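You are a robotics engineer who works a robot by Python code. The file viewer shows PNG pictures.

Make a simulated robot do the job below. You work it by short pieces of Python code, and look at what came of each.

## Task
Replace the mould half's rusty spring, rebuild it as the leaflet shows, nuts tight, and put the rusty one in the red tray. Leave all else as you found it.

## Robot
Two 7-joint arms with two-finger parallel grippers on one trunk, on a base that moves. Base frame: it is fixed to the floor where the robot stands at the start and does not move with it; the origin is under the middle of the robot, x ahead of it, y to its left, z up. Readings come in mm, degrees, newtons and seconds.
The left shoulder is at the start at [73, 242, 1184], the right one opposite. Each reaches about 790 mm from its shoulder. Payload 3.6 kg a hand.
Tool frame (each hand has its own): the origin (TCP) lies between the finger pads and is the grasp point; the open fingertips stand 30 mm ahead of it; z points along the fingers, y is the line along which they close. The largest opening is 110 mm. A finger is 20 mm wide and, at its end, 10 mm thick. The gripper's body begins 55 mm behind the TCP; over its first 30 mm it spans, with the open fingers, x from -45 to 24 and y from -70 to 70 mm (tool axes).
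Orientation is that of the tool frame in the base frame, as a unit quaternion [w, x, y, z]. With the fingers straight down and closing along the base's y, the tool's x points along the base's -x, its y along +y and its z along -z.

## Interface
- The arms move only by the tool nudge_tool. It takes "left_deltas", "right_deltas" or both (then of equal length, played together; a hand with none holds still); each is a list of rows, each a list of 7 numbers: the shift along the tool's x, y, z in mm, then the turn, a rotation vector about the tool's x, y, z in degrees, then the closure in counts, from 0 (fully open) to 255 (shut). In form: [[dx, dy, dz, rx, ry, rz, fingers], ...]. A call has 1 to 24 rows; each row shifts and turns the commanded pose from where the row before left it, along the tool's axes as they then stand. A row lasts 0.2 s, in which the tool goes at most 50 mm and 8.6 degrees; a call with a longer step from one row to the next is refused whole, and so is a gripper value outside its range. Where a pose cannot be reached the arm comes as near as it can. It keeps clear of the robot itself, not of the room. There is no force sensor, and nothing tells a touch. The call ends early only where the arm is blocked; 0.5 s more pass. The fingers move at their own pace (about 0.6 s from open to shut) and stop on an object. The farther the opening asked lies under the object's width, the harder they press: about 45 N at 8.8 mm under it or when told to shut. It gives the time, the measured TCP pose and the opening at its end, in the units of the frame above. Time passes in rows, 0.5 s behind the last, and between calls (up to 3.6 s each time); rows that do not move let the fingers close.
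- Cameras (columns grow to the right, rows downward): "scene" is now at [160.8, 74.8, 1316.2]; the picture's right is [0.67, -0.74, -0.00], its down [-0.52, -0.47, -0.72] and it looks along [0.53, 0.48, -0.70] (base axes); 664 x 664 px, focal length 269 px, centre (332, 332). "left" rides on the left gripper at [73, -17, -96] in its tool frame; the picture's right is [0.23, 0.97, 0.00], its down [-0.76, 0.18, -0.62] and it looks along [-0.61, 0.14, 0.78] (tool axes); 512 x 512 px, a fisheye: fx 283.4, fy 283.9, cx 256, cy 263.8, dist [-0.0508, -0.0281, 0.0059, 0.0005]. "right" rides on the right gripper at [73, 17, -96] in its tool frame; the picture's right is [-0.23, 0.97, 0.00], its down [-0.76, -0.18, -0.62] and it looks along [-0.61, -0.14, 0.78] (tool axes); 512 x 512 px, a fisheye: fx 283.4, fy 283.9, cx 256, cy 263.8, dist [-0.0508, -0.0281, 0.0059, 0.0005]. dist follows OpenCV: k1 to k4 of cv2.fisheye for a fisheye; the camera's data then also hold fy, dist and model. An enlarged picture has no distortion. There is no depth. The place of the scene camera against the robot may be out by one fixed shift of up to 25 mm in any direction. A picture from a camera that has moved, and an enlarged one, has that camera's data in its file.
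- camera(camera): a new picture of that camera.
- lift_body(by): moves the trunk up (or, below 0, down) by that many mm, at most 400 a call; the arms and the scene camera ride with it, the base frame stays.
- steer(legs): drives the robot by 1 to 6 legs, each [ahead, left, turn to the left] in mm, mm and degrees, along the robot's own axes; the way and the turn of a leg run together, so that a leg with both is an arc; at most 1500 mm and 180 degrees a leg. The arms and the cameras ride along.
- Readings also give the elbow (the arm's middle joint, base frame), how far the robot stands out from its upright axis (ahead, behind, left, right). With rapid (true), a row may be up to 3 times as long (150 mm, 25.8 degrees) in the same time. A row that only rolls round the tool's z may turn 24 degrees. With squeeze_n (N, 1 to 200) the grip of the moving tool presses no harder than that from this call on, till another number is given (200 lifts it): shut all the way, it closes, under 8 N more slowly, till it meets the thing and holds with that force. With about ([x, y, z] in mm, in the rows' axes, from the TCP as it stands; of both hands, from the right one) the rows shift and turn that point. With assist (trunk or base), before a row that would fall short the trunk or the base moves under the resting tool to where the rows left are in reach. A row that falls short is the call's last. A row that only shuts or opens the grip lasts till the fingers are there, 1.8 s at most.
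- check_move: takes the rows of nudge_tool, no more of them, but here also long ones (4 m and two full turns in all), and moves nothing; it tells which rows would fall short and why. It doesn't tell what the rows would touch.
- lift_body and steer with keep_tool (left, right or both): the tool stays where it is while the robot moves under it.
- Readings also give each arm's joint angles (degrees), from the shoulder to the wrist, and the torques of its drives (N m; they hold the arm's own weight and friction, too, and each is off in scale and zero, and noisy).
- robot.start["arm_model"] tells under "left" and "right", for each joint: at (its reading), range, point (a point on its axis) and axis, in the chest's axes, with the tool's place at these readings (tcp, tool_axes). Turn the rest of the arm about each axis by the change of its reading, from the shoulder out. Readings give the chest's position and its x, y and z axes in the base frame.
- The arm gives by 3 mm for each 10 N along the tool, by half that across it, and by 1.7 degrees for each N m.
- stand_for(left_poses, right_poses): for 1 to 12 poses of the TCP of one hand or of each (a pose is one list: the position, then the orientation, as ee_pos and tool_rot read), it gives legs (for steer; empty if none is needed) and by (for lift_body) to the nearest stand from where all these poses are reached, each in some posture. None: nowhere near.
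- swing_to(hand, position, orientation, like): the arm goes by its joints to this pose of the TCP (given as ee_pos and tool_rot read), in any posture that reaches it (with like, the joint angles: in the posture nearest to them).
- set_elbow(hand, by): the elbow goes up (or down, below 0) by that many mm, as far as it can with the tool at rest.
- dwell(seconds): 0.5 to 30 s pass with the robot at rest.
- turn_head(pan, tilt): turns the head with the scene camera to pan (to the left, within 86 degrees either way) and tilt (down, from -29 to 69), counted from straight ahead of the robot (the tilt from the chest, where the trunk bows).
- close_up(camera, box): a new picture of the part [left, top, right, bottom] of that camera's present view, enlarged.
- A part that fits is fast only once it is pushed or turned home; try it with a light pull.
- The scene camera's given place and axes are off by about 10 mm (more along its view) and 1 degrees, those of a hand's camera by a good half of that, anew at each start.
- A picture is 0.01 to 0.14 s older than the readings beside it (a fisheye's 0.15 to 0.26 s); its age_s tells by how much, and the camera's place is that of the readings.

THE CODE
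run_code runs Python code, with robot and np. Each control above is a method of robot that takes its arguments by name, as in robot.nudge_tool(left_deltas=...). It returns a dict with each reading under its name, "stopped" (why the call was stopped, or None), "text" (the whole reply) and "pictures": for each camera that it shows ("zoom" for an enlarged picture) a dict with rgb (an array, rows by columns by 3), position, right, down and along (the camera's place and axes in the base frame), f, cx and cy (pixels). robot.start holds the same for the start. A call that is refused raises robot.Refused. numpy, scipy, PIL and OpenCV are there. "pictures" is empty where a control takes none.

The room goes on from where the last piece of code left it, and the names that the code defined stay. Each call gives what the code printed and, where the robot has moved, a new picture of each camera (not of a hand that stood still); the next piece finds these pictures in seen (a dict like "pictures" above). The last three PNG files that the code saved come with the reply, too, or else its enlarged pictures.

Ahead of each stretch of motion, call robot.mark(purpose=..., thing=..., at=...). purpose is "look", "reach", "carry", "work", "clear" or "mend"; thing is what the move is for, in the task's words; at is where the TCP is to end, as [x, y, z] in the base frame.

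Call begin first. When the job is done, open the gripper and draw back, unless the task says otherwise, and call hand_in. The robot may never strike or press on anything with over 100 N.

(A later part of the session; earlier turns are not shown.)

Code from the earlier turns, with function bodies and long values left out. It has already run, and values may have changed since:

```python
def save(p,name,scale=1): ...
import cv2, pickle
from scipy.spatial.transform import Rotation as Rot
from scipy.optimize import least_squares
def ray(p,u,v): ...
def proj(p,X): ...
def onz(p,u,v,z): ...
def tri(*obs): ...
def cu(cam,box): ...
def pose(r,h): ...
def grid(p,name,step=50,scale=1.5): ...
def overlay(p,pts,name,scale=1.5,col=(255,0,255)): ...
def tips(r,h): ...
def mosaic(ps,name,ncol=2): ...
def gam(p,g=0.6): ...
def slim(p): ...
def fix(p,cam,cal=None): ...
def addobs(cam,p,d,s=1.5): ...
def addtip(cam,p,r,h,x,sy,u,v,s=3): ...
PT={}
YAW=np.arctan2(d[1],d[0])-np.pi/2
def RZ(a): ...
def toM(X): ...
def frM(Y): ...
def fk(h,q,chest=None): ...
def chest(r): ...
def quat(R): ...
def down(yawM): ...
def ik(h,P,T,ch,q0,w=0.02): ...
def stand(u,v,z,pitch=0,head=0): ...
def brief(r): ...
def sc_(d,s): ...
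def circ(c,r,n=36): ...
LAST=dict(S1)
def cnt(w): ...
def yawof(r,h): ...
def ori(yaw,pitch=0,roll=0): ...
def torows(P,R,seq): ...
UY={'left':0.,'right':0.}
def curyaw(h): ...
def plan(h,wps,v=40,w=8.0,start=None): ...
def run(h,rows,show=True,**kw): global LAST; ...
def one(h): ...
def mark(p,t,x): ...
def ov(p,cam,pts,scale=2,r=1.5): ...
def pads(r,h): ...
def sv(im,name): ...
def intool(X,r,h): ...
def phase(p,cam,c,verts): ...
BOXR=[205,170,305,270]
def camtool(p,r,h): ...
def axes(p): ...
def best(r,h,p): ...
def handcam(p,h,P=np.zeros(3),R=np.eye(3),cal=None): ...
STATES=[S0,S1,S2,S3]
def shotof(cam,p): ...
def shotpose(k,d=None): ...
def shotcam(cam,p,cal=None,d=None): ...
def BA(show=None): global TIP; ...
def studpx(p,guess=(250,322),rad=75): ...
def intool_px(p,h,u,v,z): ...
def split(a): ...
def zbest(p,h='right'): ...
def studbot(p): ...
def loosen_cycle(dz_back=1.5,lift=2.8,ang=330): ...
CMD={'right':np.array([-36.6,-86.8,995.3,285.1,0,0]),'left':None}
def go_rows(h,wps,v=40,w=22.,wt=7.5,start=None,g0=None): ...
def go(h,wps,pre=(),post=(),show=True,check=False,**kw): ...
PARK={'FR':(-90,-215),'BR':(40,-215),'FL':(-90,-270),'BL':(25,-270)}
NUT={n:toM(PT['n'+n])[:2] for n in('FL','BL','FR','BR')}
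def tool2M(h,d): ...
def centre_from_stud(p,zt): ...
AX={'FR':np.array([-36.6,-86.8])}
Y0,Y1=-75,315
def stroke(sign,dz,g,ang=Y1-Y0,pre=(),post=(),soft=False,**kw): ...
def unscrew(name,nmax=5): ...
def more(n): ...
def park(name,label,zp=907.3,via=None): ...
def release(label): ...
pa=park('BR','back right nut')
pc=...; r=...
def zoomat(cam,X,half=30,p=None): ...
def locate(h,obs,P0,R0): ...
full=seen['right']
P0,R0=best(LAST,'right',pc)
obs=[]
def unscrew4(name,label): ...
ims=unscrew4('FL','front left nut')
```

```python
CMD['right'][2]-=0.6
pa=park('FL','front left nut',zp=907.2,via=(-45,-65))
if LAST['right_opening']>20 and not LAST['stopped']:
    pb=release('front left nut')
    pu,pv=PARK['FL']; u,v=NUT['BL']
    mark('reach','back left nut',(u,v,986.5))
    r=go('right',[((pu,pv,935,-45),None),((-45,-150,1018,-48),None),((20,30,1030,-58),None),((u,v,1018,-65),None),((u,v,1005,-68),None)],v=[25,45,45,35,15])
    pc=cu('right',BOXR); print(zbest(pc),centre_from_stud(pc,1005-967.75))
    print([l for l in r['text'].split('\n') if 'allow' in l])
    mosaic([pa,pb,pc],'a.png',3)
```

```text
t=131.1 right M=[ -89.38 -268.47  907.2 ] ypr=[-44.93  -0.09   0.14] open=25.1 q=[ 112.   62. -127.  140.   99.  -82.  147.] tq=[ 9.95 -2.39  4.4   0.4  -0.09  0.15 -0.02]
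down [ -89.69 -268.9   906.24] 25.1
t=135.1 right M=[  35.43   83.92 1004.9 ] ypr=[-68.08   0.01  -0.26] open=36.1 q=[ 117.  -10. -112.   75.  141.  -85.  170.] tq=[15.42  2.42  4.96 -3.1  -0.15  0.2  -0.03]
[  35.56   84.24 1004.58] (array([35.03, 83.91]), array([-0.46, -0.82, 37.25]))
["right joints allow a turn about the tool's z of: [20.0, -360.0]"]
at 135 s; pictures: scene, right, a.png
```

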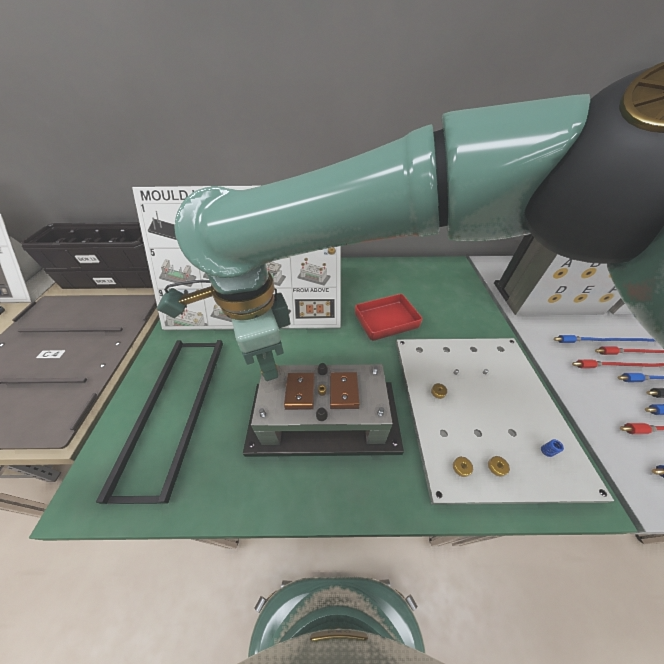

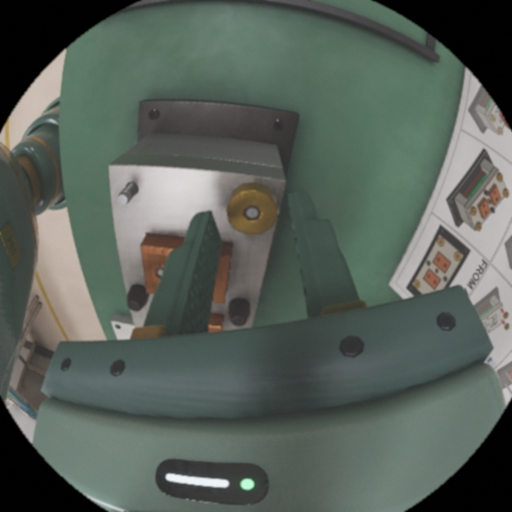

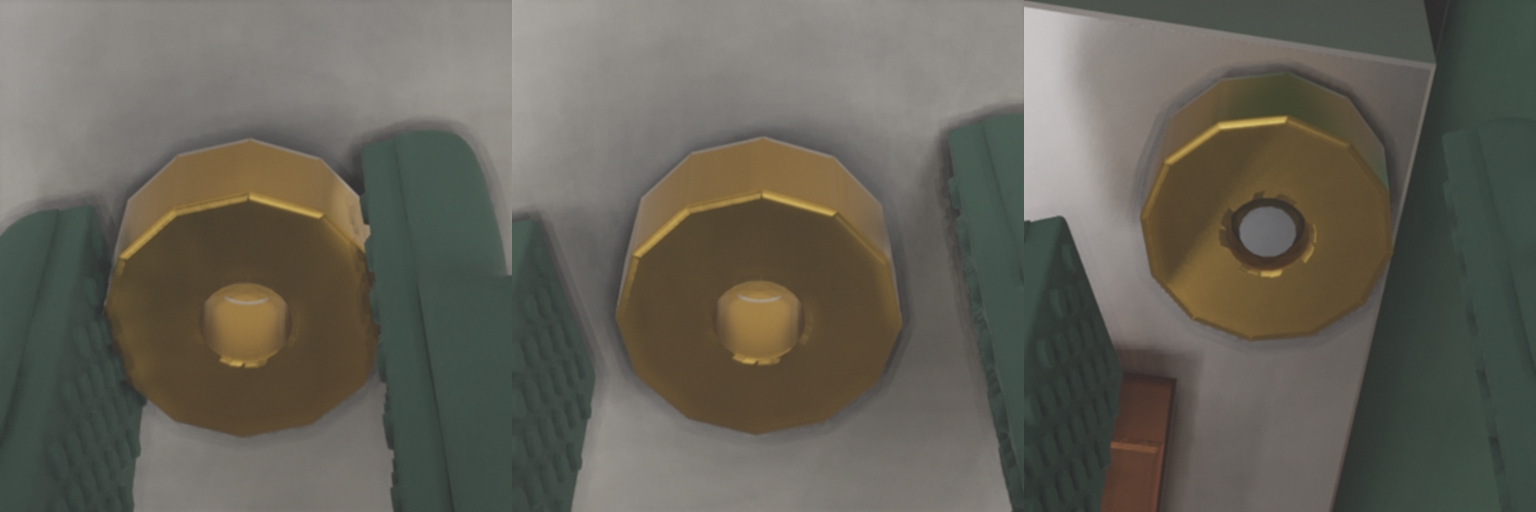

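```python
c,d=centre_from_stud(pc,1004.7-967.75)
CMD['right'][:2]+=NUT['BL']-c; CMD['right'][2]=1004.7; print(CMD['right'])
rows,_,_=go_rows('right',[((*NUT['BL'],986.6,Y0),None)],v=8,w=8)
t=robot.check_move(right_deltas=rows+[[0,0,0,0,0,-a,255] for a in split(390)])['text']; print(t)
if t.startswith('every'):
    ims=unscrew4('BL','back left nut'); mosaic(ims,'a.png',2)
```

```text
[  36.23   85.22 1004.7   -68.      0.      0.  ]
every row is in reach
t=136.8 right M=[ 36.19  84.29 987.3 ] ypr=[-75.    -0.16  -0.05] open=25.1 q=[ 120.  -13. -119.   75.  144.  -78.  172.] tq=[14.9   2.53  4.28 -3.65  0.15 -0.19 -0.03]
first [ 35.47  84.56 986.88] [ 36.03  84.11 989.01] 337.39845231265934 328.1064367453955 25.1 [315.18   0.09  -0.14]
0 t 149.6 [ 36.02  84.31 989.56] [ 35.7   84.84 990.53] cmd 990.8000000000001 stud 328.8895926322599 318.62528794149847 open 25.1 yaw [315.07   0.     0.  ]
1 t 158.7 [ 35.93  84.7  990.45] [ 37.24  84.49 991.99] cmd 992.3000000000001 stud 315.6653756189304 302.8 open 25.1 yaw [315.29   0.11  -0.03]
2 t 167.4 [ 35.32  83.32 993.22] [ 36.1   83.25 995.72] cmd 993.8000000000001 stud 297.8310025868952 270.69649334064775 open 25.0 yaw [315.29  -0.06   0.25]
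at 167 s; pictures: scene, right, a.png
```

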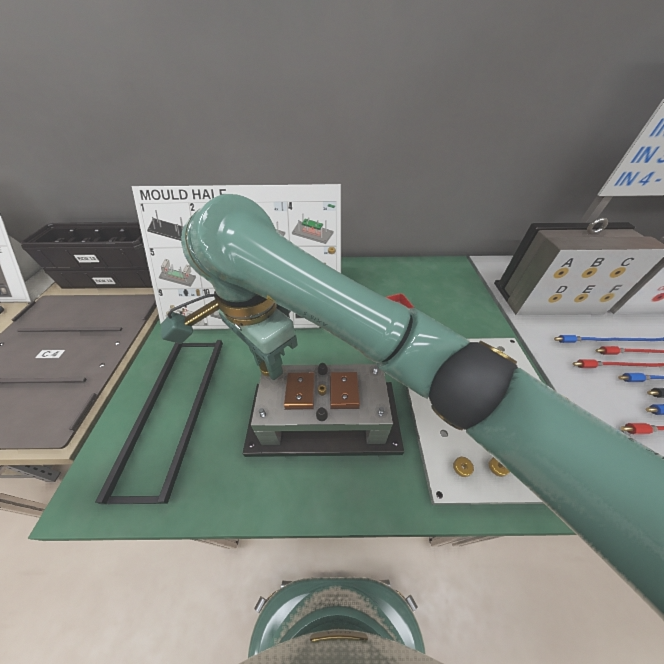

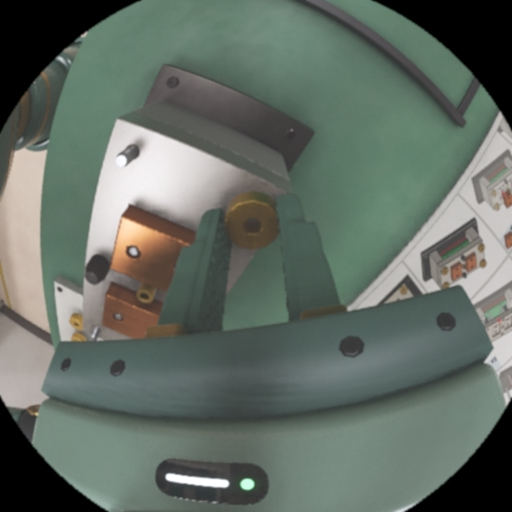

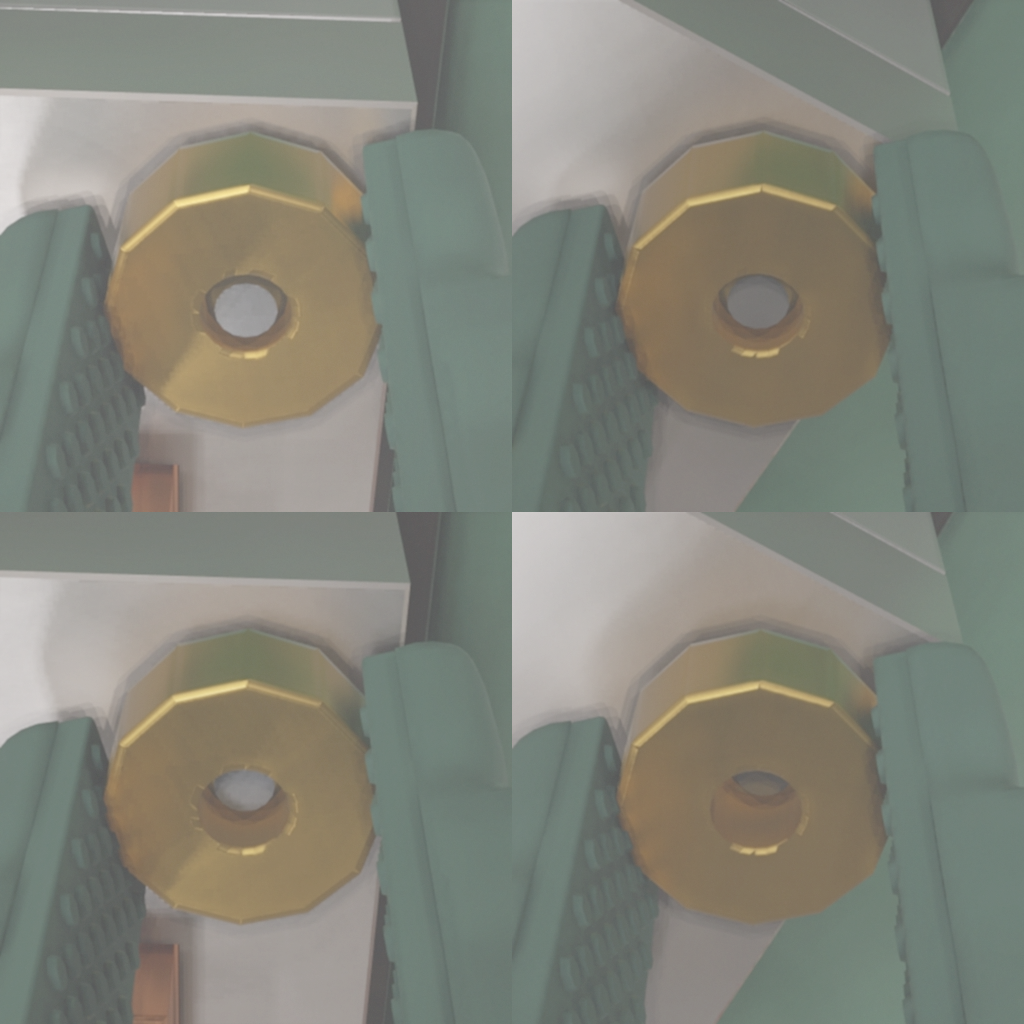

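```python
CMD['right'][:3]=[35.7,83.8,995.5]
pa=park('BL','back left nut',zp=909.0,via=(33,30))
if LAST['right_opening']>20 and not LAST['stopped']:
    pb=release('back left nut')
    mosaic([pa,pb],'a.png',2)
```

```text
t=173.1 right M=[  23.66 -270.72  908.5 ] ypr=[-45.04   0.2   -0.16] open=25.0 q=[ 115.   49. -127.  115.  111.  -75.  128.] tq=[12.06 -2.35  4.84 -0.89  0.06  0.28  0.02]
down [  24.1  -270.26  908.7 ] 25.0
at 174 s; pictures: scene, right, a.png
```

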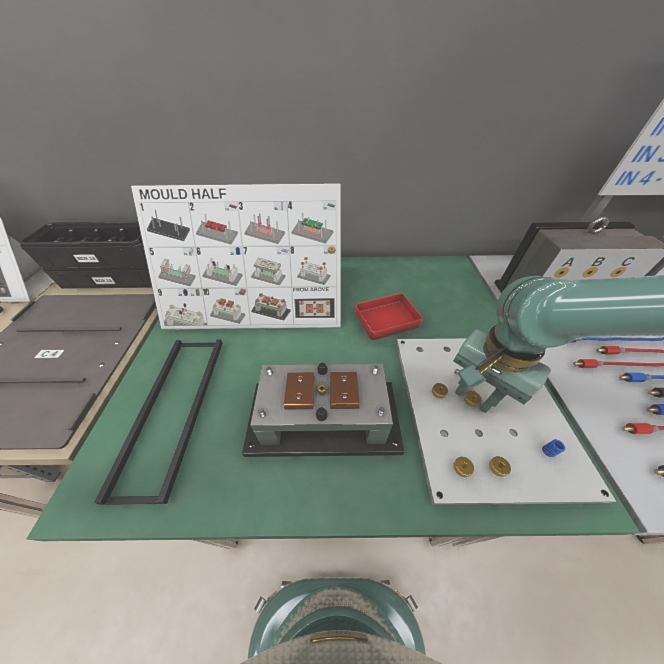

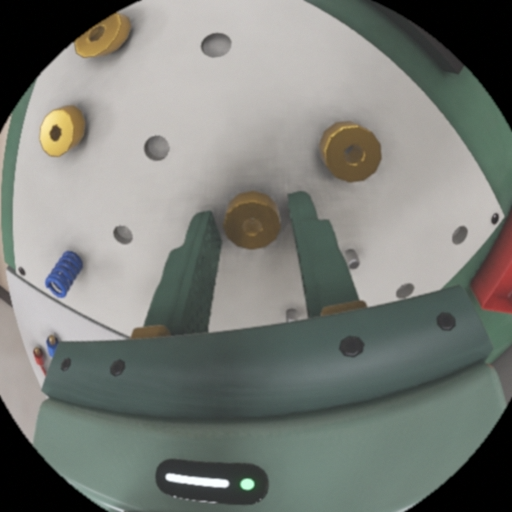

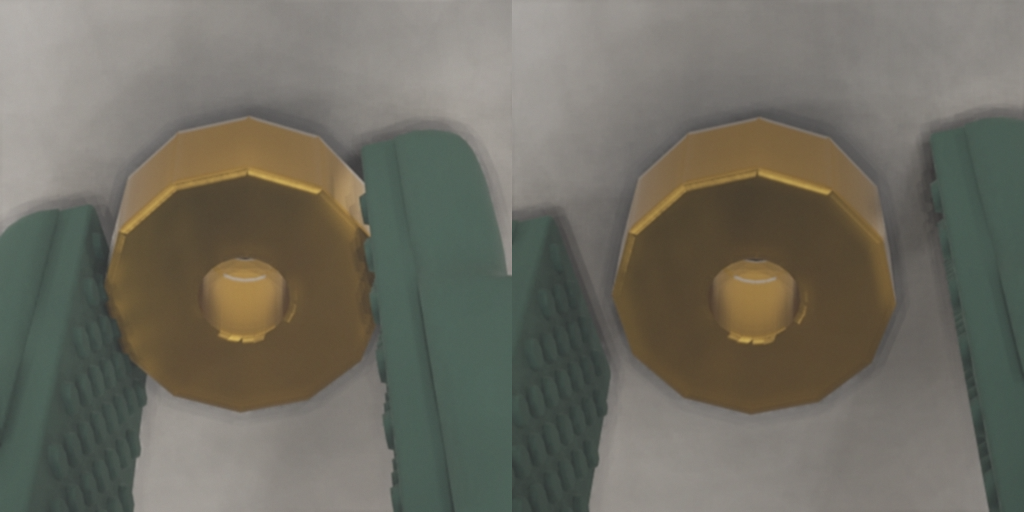

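```python
s4=cu('scene',[240,335,410,505]); 
one('left')
CMD['left']=np.concatenate([toM(LAST['left_ee_pos']),[0,0,0]])
rows,_,X=go_rows('left',[((-40,150,1100,-60),None),((0,0,1030,-90),None),((0,0,950,-90),None)],w=8)
print(len(rows),robot.check_move(left_deltas=rows)['text'])
ch=chest(LAST); q0=np.array(LAST['left_joint angles'])
for seed in ([105,10,-100,105,125,-100,25],[85,20,-80,110,130,-120,25],[120,10,-110,105,135,-85,30]):
    q,e=ik('left',frM([0,0,1030]),ori(-90),ch,np.array(seed,float)); print(q.round(0),e,toM(fk('left',q,ch)[2][3]))
q,e=ik('left',frM([0,0,1030]),ori(-90),ch,np.array([105,10,-100,105,125,-100,25.]))
for s in np.linspace(0,1,11):
    P,T,pts=fk('left',q0+(q-q0)*s,ch); print(round(s,1),toM(P).round(0),(RZ(-np.degrees(YAW))@T[:,2]).round(2),'elbow',toM(pts[3]).round(0),'wrist',toM(pts[5]).round(0))
```

```text
t=173.7 left M=[-151.52  384.16 1133.9 ] ypr=[-0.05  0.09  0.13] open=109.9 q=[ 34. 145. -25. 135. 157. -79.  32.] tq=[ 2.17  5.64  3.22 -3.45  0.05  0.05  0.09]
15 left hand would fall short: row 10, 11, 12, 13, 14, 15 (row 10: joint 1, 2 at its end (1 is at the shoulder); short by 14.0 mm and 2.0 degrees; another posture of the arm reaches the last pose; with assist the robot looks for a place from which the rows are in reach)
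[ 111.   17.  -97.  106.  132. -100.   29.] 0.0012797709969510729 [ -38.93  285.44 1248.38]
[  98.   17.  -82.  106.  132. -120.   40.] 0.0038214686105556726 [ -32.02  285.32 1183.05]
[ 121.   15. -107.  106.  134.  -88.   21.] 0.0017597769661730847 [ -49.81  275.93 1291.93]
0.0 [-152.  384. 1135.] [-0.  0. -1.] elbow [-424.  409. 1420.] wrist [-152.  384. 1325.]
0.1 [-137.  387. 1113.] [ 0.06 -0.17 -0.98] elbow [-428.  462. 1363.] wrist [-149.  420. 1300.]
0.2 [-115.  377. 1087.] [ 0.09 -0.33 -0.94] elbow [-413.  502. 1302.] wrist [-132.  440. 1266.]
0.3 [ -88.  351. 1063.] [ 0.08 -0.46 -0.89] elbow [-378.  526. 1245.] wrist [-103.  438. 1232.]
0.4 [ -59.  311. 1045.] [ 0.03 -0.54 -0.84] elbow [-328.  534. 1197.] wrist [ -64.  414. 1204.]
0.5 [ -32.  260. 1034.] [-0.04 -0.58 -0.82] elbow [-267.  526. 1165.] wrist [ -24.  370. 1189.]
0.6 [ -12.  203. 1029.] [-0.12 -0.56 -0.82] elbow [-202.  501. 1151.] wrist [  11.  308. 1186.]
0.7 [  -0.  143. 1029.] [-0.17 -0.48 -0.86] elbow [-141.  463. 1156.] wrist [  33.  234. 1193.]
0.8 [   4.   87. 1031.] [-0.18 -0.35 -0.92] elbow [ -90.  412. 1176.] wrist [  39.  154. 1205.]
0.9 [   2.   39. 1031.] [-0.13 -0.19 -0.97] elbow [ -55.  352. 1209.] wrist [  27.   74. 1216.]
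1.0 [   0.   -0. 1030.] [-0. -0. -1.] elbow [ -39.  285. 1248.] wrist [   0.   -0. 1220.]
at 174 s; pictures: scene, 172_zoom.png
```

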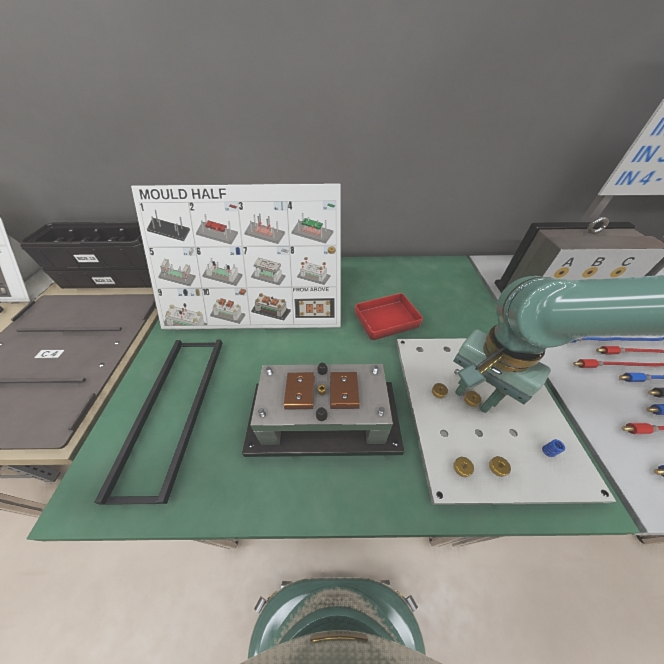

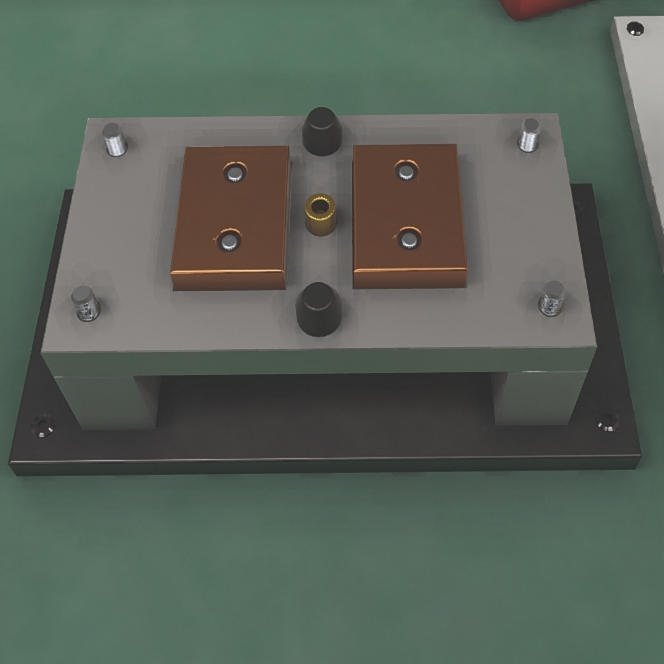

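```python
CP=np.mean([NUT[n] for n in NUT],0); print(CP)
d=NUT['FL']+NUT['BL']-NUT['FR']-NUT['BR']; MY=np.degrees(np.arctan2(d[1],d[0]))-90; print(MY)
mark('reach','top plate',(CP[0],CP[1],948))
r=robot.swing_to(hand='left',position=[float(a) for a in frM([CP[0],CP[1],1040])],orientation=quat(ori(-90+MY)),like=[111,17,-97,106,132,-100,29]); LAST.update(r)
UY['left']=-90; CMD['left']=np.array([CP[0],CP[1],1040,-90+MY,0,0]); print(r['stopped']); one('left'); one('right')
```

```text
[-0.44 -1.14]
-0.05963336109272177
Traceback (most recent call last):
  File "code44", line 5, in <module>
    r=robot.swing_to(hand='left',position=[float(a) for a in frM([CP[0],CP[1],1040])],orientation=quat(ori(-90+MY)),like=[111,17,-97,106,132,-100,29]); LAST.update(r)
Refused: it found no way there; nothing moved
at 174 s; pictures: scene
```

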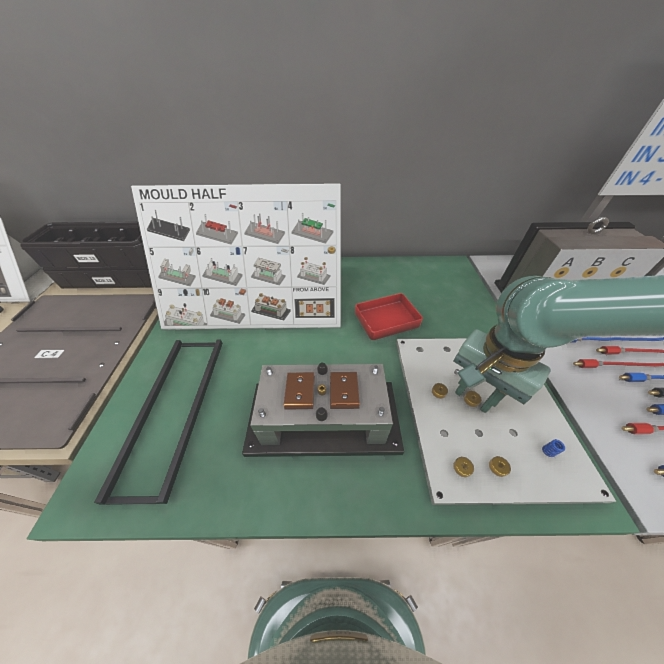

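```python
ok=False
for tgt,yw in (([CP[0],CP[1],1075],-90+MY),([0,60,1090],-90+MY),([-10,130,1090],-75),([-30,200,1100],-60)):
    q,e=ik('left',frM(tgt),ori(yw),chest(LAST),np.array([111,17,-97,106,132,-100,29.]))
    try:
        r=robot.swing_to(hand='left',position=[float(a) for a in frM(tgt)],orientation=quat(ori(yw)),like=[float(a) for a in q]); LAST.update(r); ok=True
        UY['left']=yw; CMD['left']=np.array(list(tgt)+[yw,0,0],float); print(tgt,q.round(0),r['stopped']); one('left'); one('right'); break
    except robot.Refused as ex: print(tgt,q.round(0),ex)
```

```text
[np.float64(-0.43786121598039784), np.float64(-1.1383662303695878), 1075] [ 117.   17.  -95.  105.  139. -104.   29.] it found no way there; nothing moved
[0, 60, 1090] [ 119.   28.  -95.  111.  142. -106.   26.] it found no way there; nothing moved
[-10, 130, 1090] [ 123.   41.  -99.  119.  143. -106.   35.] None
t=177.2 left M=[  -8.68  129.24 1088.2 ] ypr=[-74.9   -0.01  -0.26] open=109.9 q=[ 122.   41.  -99.  119.  143. -106.   35.] tq=[12.74 -0.95  5.46 -1.68  0.05  0.17  0.08]
t=177.2 right M=[  24.2  -270.37  908.3 ] ypr=[-44.93   0.2   -0.16] open=35.8 q=[ 114.   49. -127.  114.  111.  -75.  128.] tq=[13.96 -1.95  5.26 -0.91 -0.05  0.08  0.02]
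at 177 s; pictures: scene, left
```

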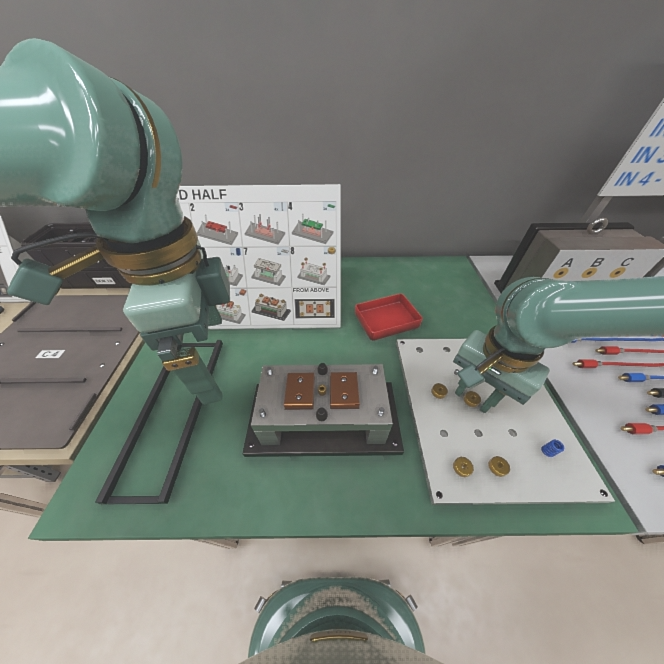

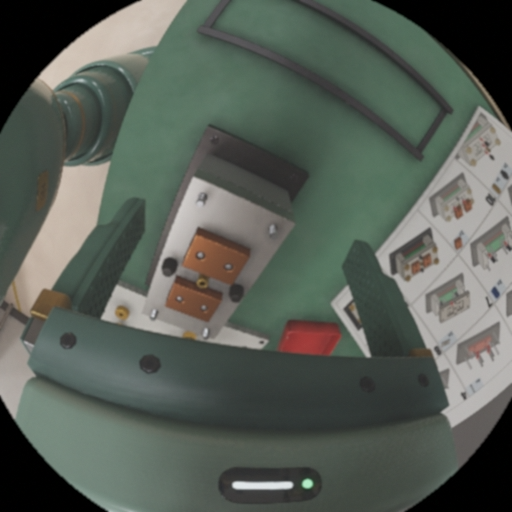

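```python
S5=dict(LAST); l5=cu('left',[130,165,310,345]); STATES.append(S5)
CMD['left']=np.concatenate([zbest(l5,'left'),[-75,0,0]]); print(CMD['left'])
mark('reach','top plate',(CP[0],CP[1],948))
r=go('left',[((CP[0],CP[1]+20,1040,-88),None),((CP[0],CP[1],995,-90+MY),None)],v=[40,20],w=7)
S6=dict(LAST); STATES.append(S6); l6=cu('left',[130,60,390,320]); 
def ov2(p,cam,pts,scale=2,r=1.5):
    im=cv2.resize(gam(p,0.75),None,fx=scale,fy=scale,interpolation=cv2.INTER_CUBIC).copy()
    for u,v in proj(shotcam(cam,p),np.array(pts)):
        if abs(u)<5000 and abs(v)<5000: cv2.circle(im,(int(round(u*scale*16)),int(round(v*scale*16))),int(16*r),(255,0,255),-1,cv2.LINE_AA,4)
    return im
allp=list(PT.values())
sv(ov2(l5,'left',allp),'a.png'); sv(ov2(l6,'left',allp),'b.png')
```

```text
[  -9.99  128.71 1088.3   -75.      0.      0.  ]
t=179.5 left M=[ -0.46  -0.64 995.  ] ypr=[-90.05  -0.12   0.23] open=109.9 q=[107.  17. -99. 107. 126. -98.  29.] tq=[15.61 -0.33  5.79 -0.98  0.06  0.07  0.1 ]
at 180 s; pictures: scene, left, a.png, b.png
```

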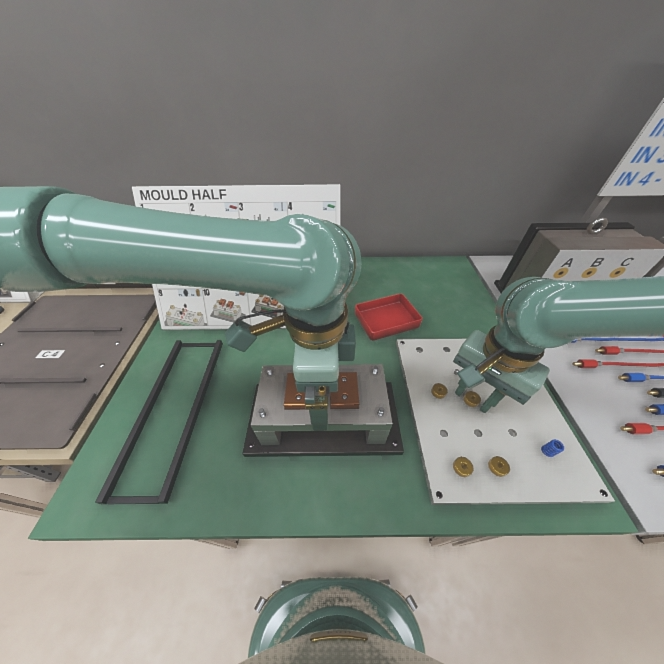

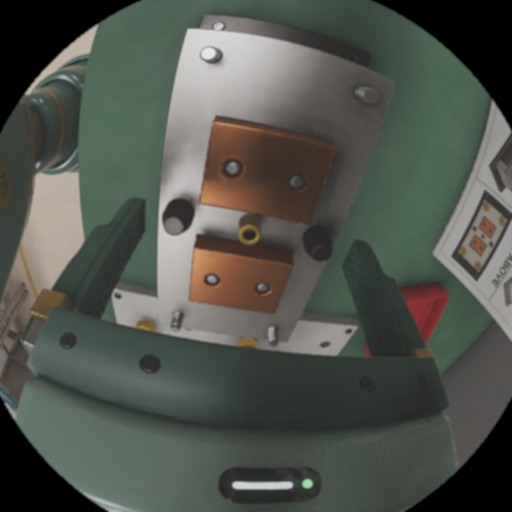

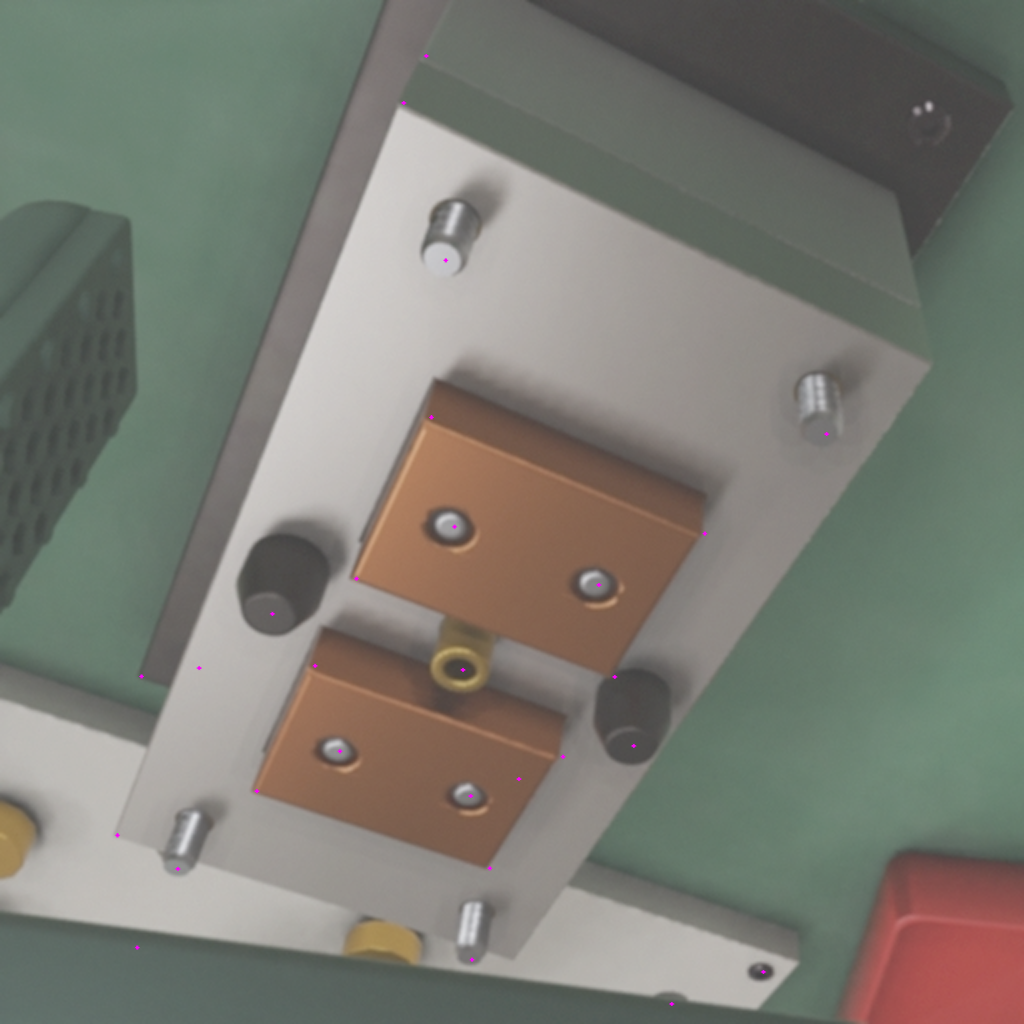

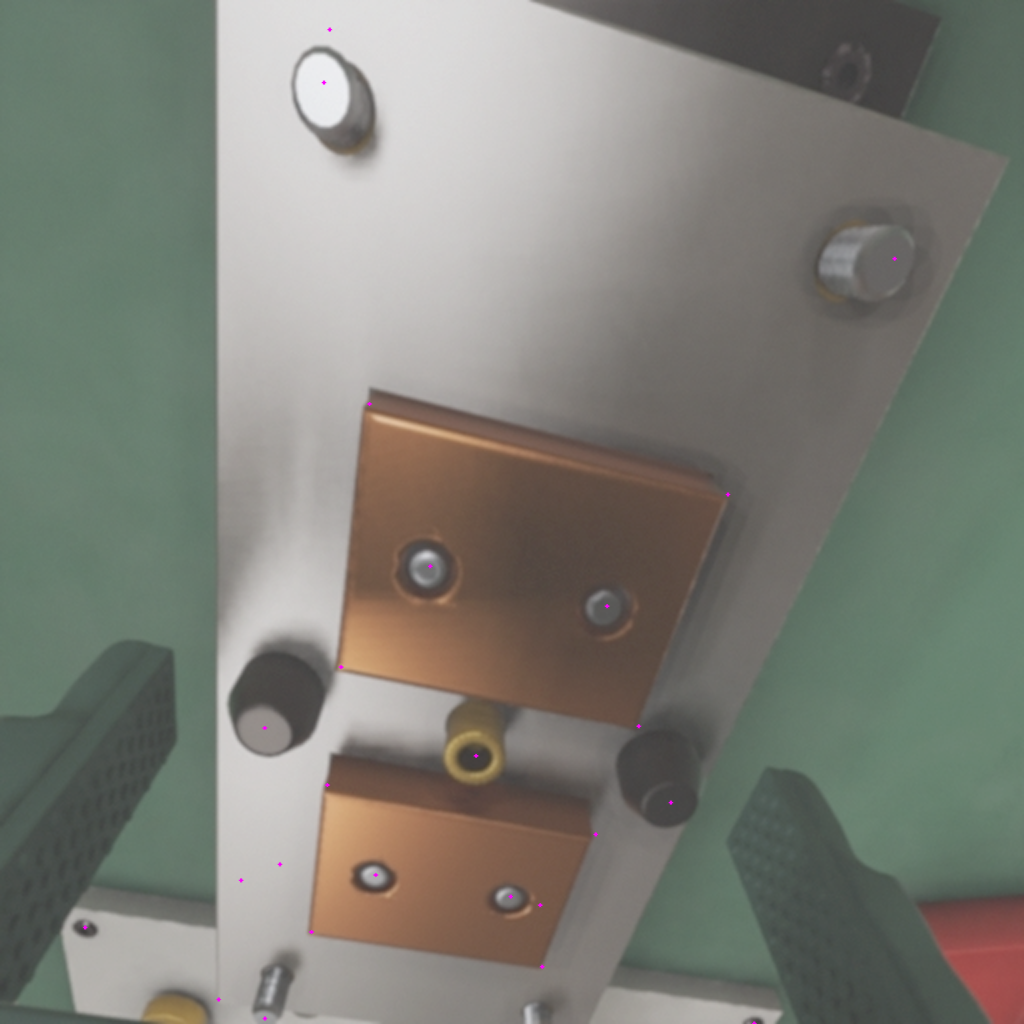

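```python
addobs('left',l5,sc_({'nFL':(442,259),'nBL':(822,433),'pLf':(450,525),'pLb':(595,583),'pRf':(337,749),'pRb':(467,794),'bush':(460,669),'plFL':(399,107),'plFR':(115,836),'wBL':(761,971),'baFR':(139,677),'plBL':(932,365),'sBL':(929,124)},2),1.0)
addobs('left',l6,sc_({'nFL':(322,87),'nBL':(886,262),'pLf':(427,568),'pLb':(605,608),'pRf':(374,876),'pRb':(509,898),'bush':(474,757),'wFL':(85,928),'plBL':(1008,158),'sBL':(847,74)},2),1.0)
BA(show=['nFL','nBL','nBR','nFR','pLf','pLb','pRf','pRb','plFL','plFR','plBL','bush'])
P,R=shotpose(shotof('left',l6)); print(toM(P))
NUT={n:toM(PT['n'+n])[:2] for n in('FL','BL','FR','BR')}
Cc=np.mean([PT['n'+n] for n in NUT],0); print('centre in tool',R.T@(Cc-P), 'axis',np.degrees(np.arctan2(*(R.T@(PT['nFL']+PT['nBL']-PT['nFR']-PT['nBR']))[1::-1])))
print([R.T@(PT[n]-P) for n in('plFL','plBL','plFR')])
```

```text
scene [  1.86 -23.45   2.72   0.24   0.13   0.66] [1.27 1.23 1.03 0.12 0.13 0.1 ]
left [ 2.68 -3.59  1.55  0.41 -0.04  0.5 ] [0.3  0.43 0.61 0.1  0.08 0.08]
right [ 2.12  1.51  6.61 -0.31 -0.3  -0.11] [0.3  0.44 0.64 0.12 0.11 0.09]
scene2 [ -4.   -21.01   0.56   0.25   0.13   0.66] [0.84 0.84 0.95 0.12 0.13 0.1 ]
tip [ 9.8   0.69 29.91] rms 0.4443513776801456
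nFL [-36.51  84.6  967.79] [0.33 0.28 0.73]
nBL [ 35.16  84.46 967.75] [0.4  0.32 0.74]
nBR [ 35.31 -87.09 967.78] [0.72 0.53 0.76]
nFR [-36.7  -86.91 967.78] [0.38 0.3  0.75]
pLf [-15.63  32.71 965.63] [0.35 0.29 0.73]
pLb [ 14.43  32.61 965.65] [0.38 0.31 0.73]
pRf [-15.71 -35.09 965.69] [0.37 0.32 0.73]
pRb [ 14.22 -35.11 965.71] [0.42 0.34 0.74]
plFL [-52.05  99.29 952.68] [0.36 0.31 0.76]
plFR [ -52.26 -101.96  952.65] [0.39 0.35 0.78]
plBL [ 51.09  99.16 953.17] [0.5  0.36 0.89]
bush [ -0.76  -1.28 965.05] [0.39 0.32 0.78]
[ -0.67  -0.48 995.08]
centre in tool [-0.72 -0.09 27.3 ] axis -0.04733702177466206
[array([ 99.78, -51.58,  42.12]), array([99.75, 51.56, 41.89]), array([-101.47,  -51.61,   42.46])]
at 180 s; pictures: none, as the robot has not moved
```

```python
CP=toM(Cc)[:2]; CMD['left']=np.array([-0.67,-0.48,995.08,-90.06,0,0])
r=go('left',[((CP[0],CP[1],948,-90.06),None)],v=15)
la=robot.camera(camera='left')['pictures']['left']; print(zbest(la,'left'))
r=run('left',[[0,0,0,0,0,0,255]])
S7=dict(LAST); STATES.append(S7)
LBOX=[130,20,410,300]
l7=cu('left',LBOX); print(zbest(l7,'left')); l7full=robot.camera(camera='left')['pictures']['left']
s7=cu('scene',[240,335,410,505])
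sv(ov2(l7,'left',list(PT.values())),'a.png')
```

```text
t=180.9 left M=[ -0.77   0.62 949.9 ] ypr=[-90.05  -0.12   0.23] open=109.9 q=[ 101.   17. -101.  106.  118.  -95.   28.] tq=[15.89 -0.52  5.94 -0.59  0.1   0.03  0.07]
[ -0.61  -0.21 949.95]
t=181.9 left M=[ -0.24   0.65 950.2 ] ypr=[-90.05  -0.21   0.29] open=104.1 q=[ 101.   17. -101.  106.  118.  -95.   28.] tq=[15.8  -0.7   6.2  -0.49  0.4   0.26  0.1 ]
[ -0.05  -0.38 949.39]
at 182 s; pictures: scene, left, a.png
```

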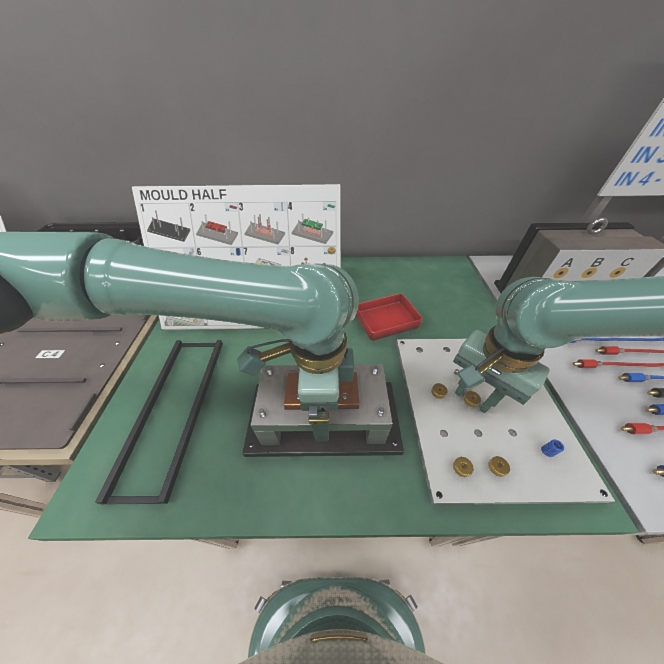

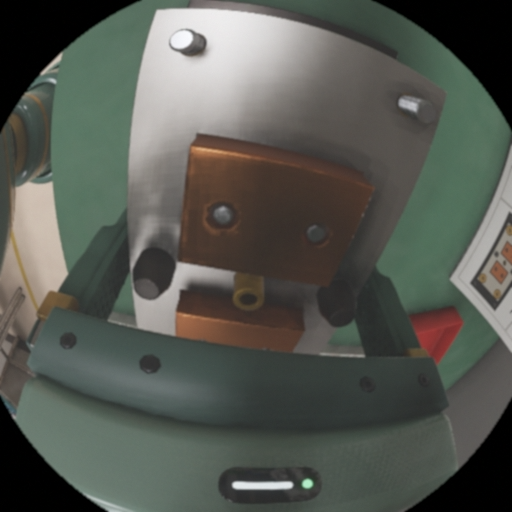

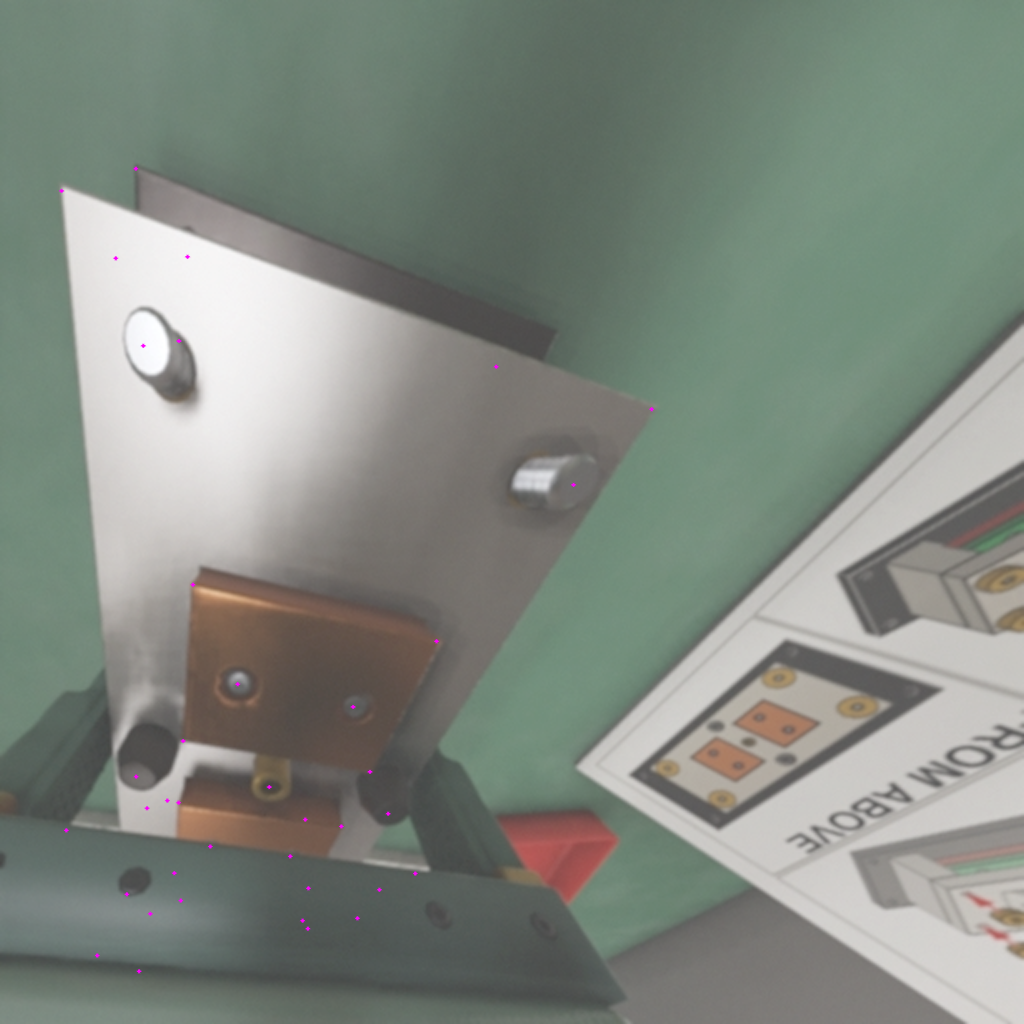

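```python
mark('carry','top plate',(CP[0],CP[1],1010))
r=go('left',[((CP[0],CP[1],962,-90.06),None)],v=4)
l8=cu('left',LBOX); print(zbest(l8,'left')); s8=cu('scene',[240,335,410,505])
```

```text
t=184.0 left M=[ -0.78  -1.27 964.  ] ypr=[-90.14   0.07   0.09] open=104.1 q=[ 103.   17. -100.  107.  120.  -96.   29.] tq=[22.9   0.36 10.56 -0.74  0.08  0.06  0.12]
[ -1.02  -1.19 963.98]
at 184 s; pictures: scene, left, 193_zoom.png, 194_zoom.png
```

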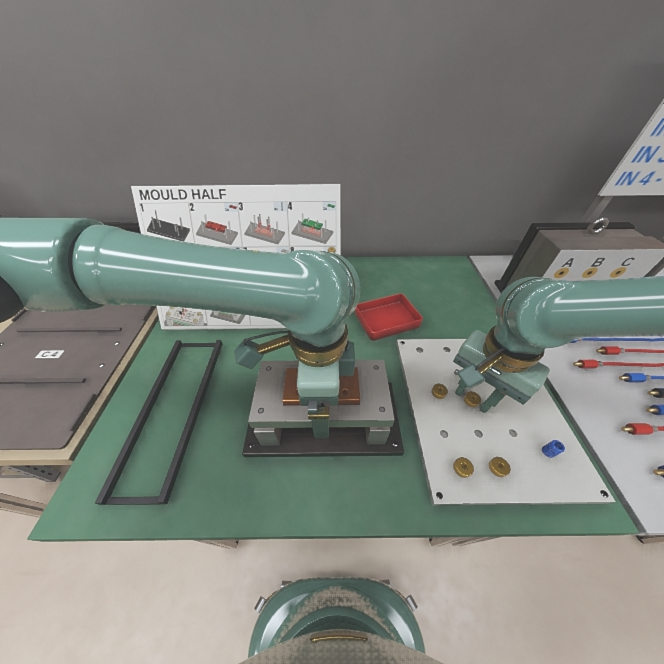

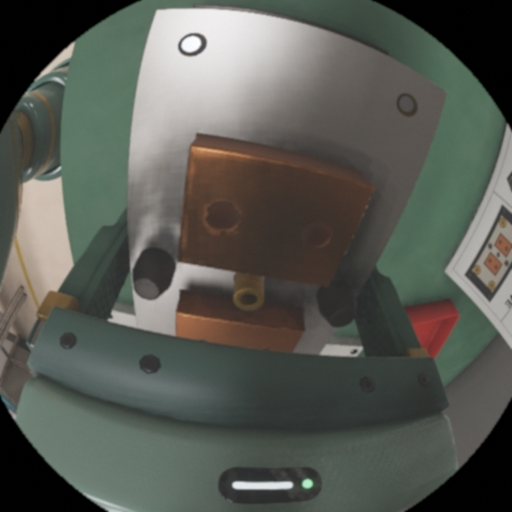

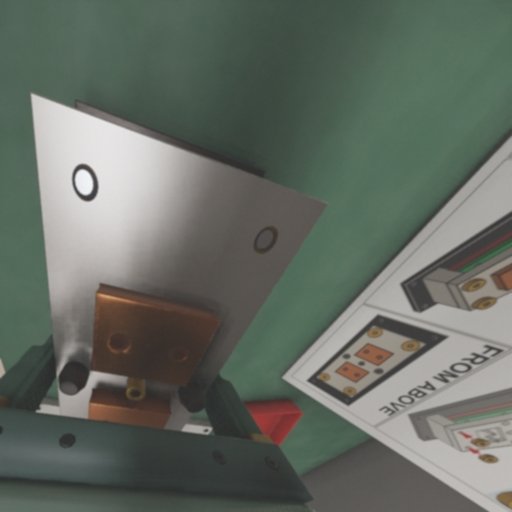

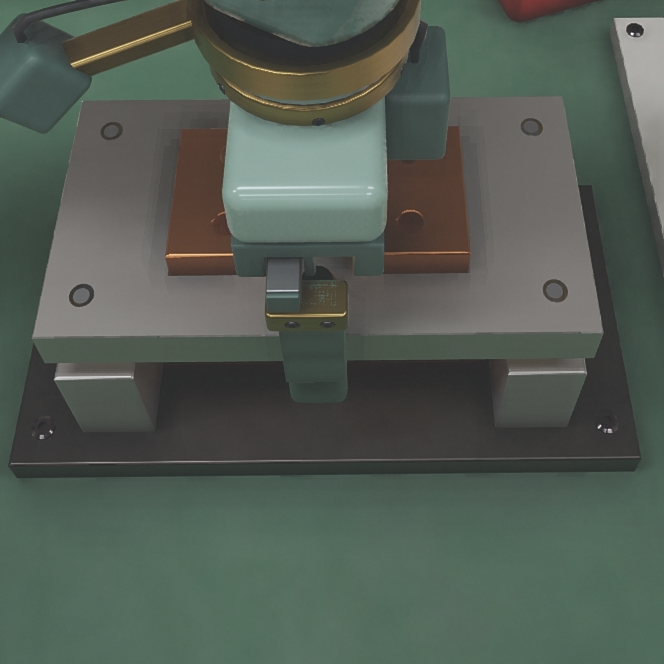

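```python
r=go('left',[((CP[0],CP[1],989,-90.06),None)],v=6)
S9=dict(LAST); STATES.append(S9)
l9=cu('left',LBOX); print(zbest(l9,'left')); l9full=robot.camera(camera='left')['pictures']['left']
l9a=cu('left',[150,0,240,90]); l9b=cu('left',[360,55,450,145]); s9=cu('scene',[240,335,410,505])
s9a=cu('scene',[235,385,305,455]); s9b=cu('scene',[340,385,410,455])
mosaic([gam(l9a),gam(l9b)],'a.png');mosaic([gam(s9a),gam(s9b)],'b.png'); save(s9,'c.png',1.3)
```

```text
t=185.7 left M=[ -2.08  -0.41 990.4 ] ypr=[-90.14   0.     0.  ] open=104.1 q=[106.  17. -99. 107. 125. -98.  29.] tq=[21.82  0.   10.43 -1.51  0.03  0.11  0.09]
[ -1.16  -0.51 990.44]
at 186 s; pictures: scene, left, a.png, b.png, c.png
```

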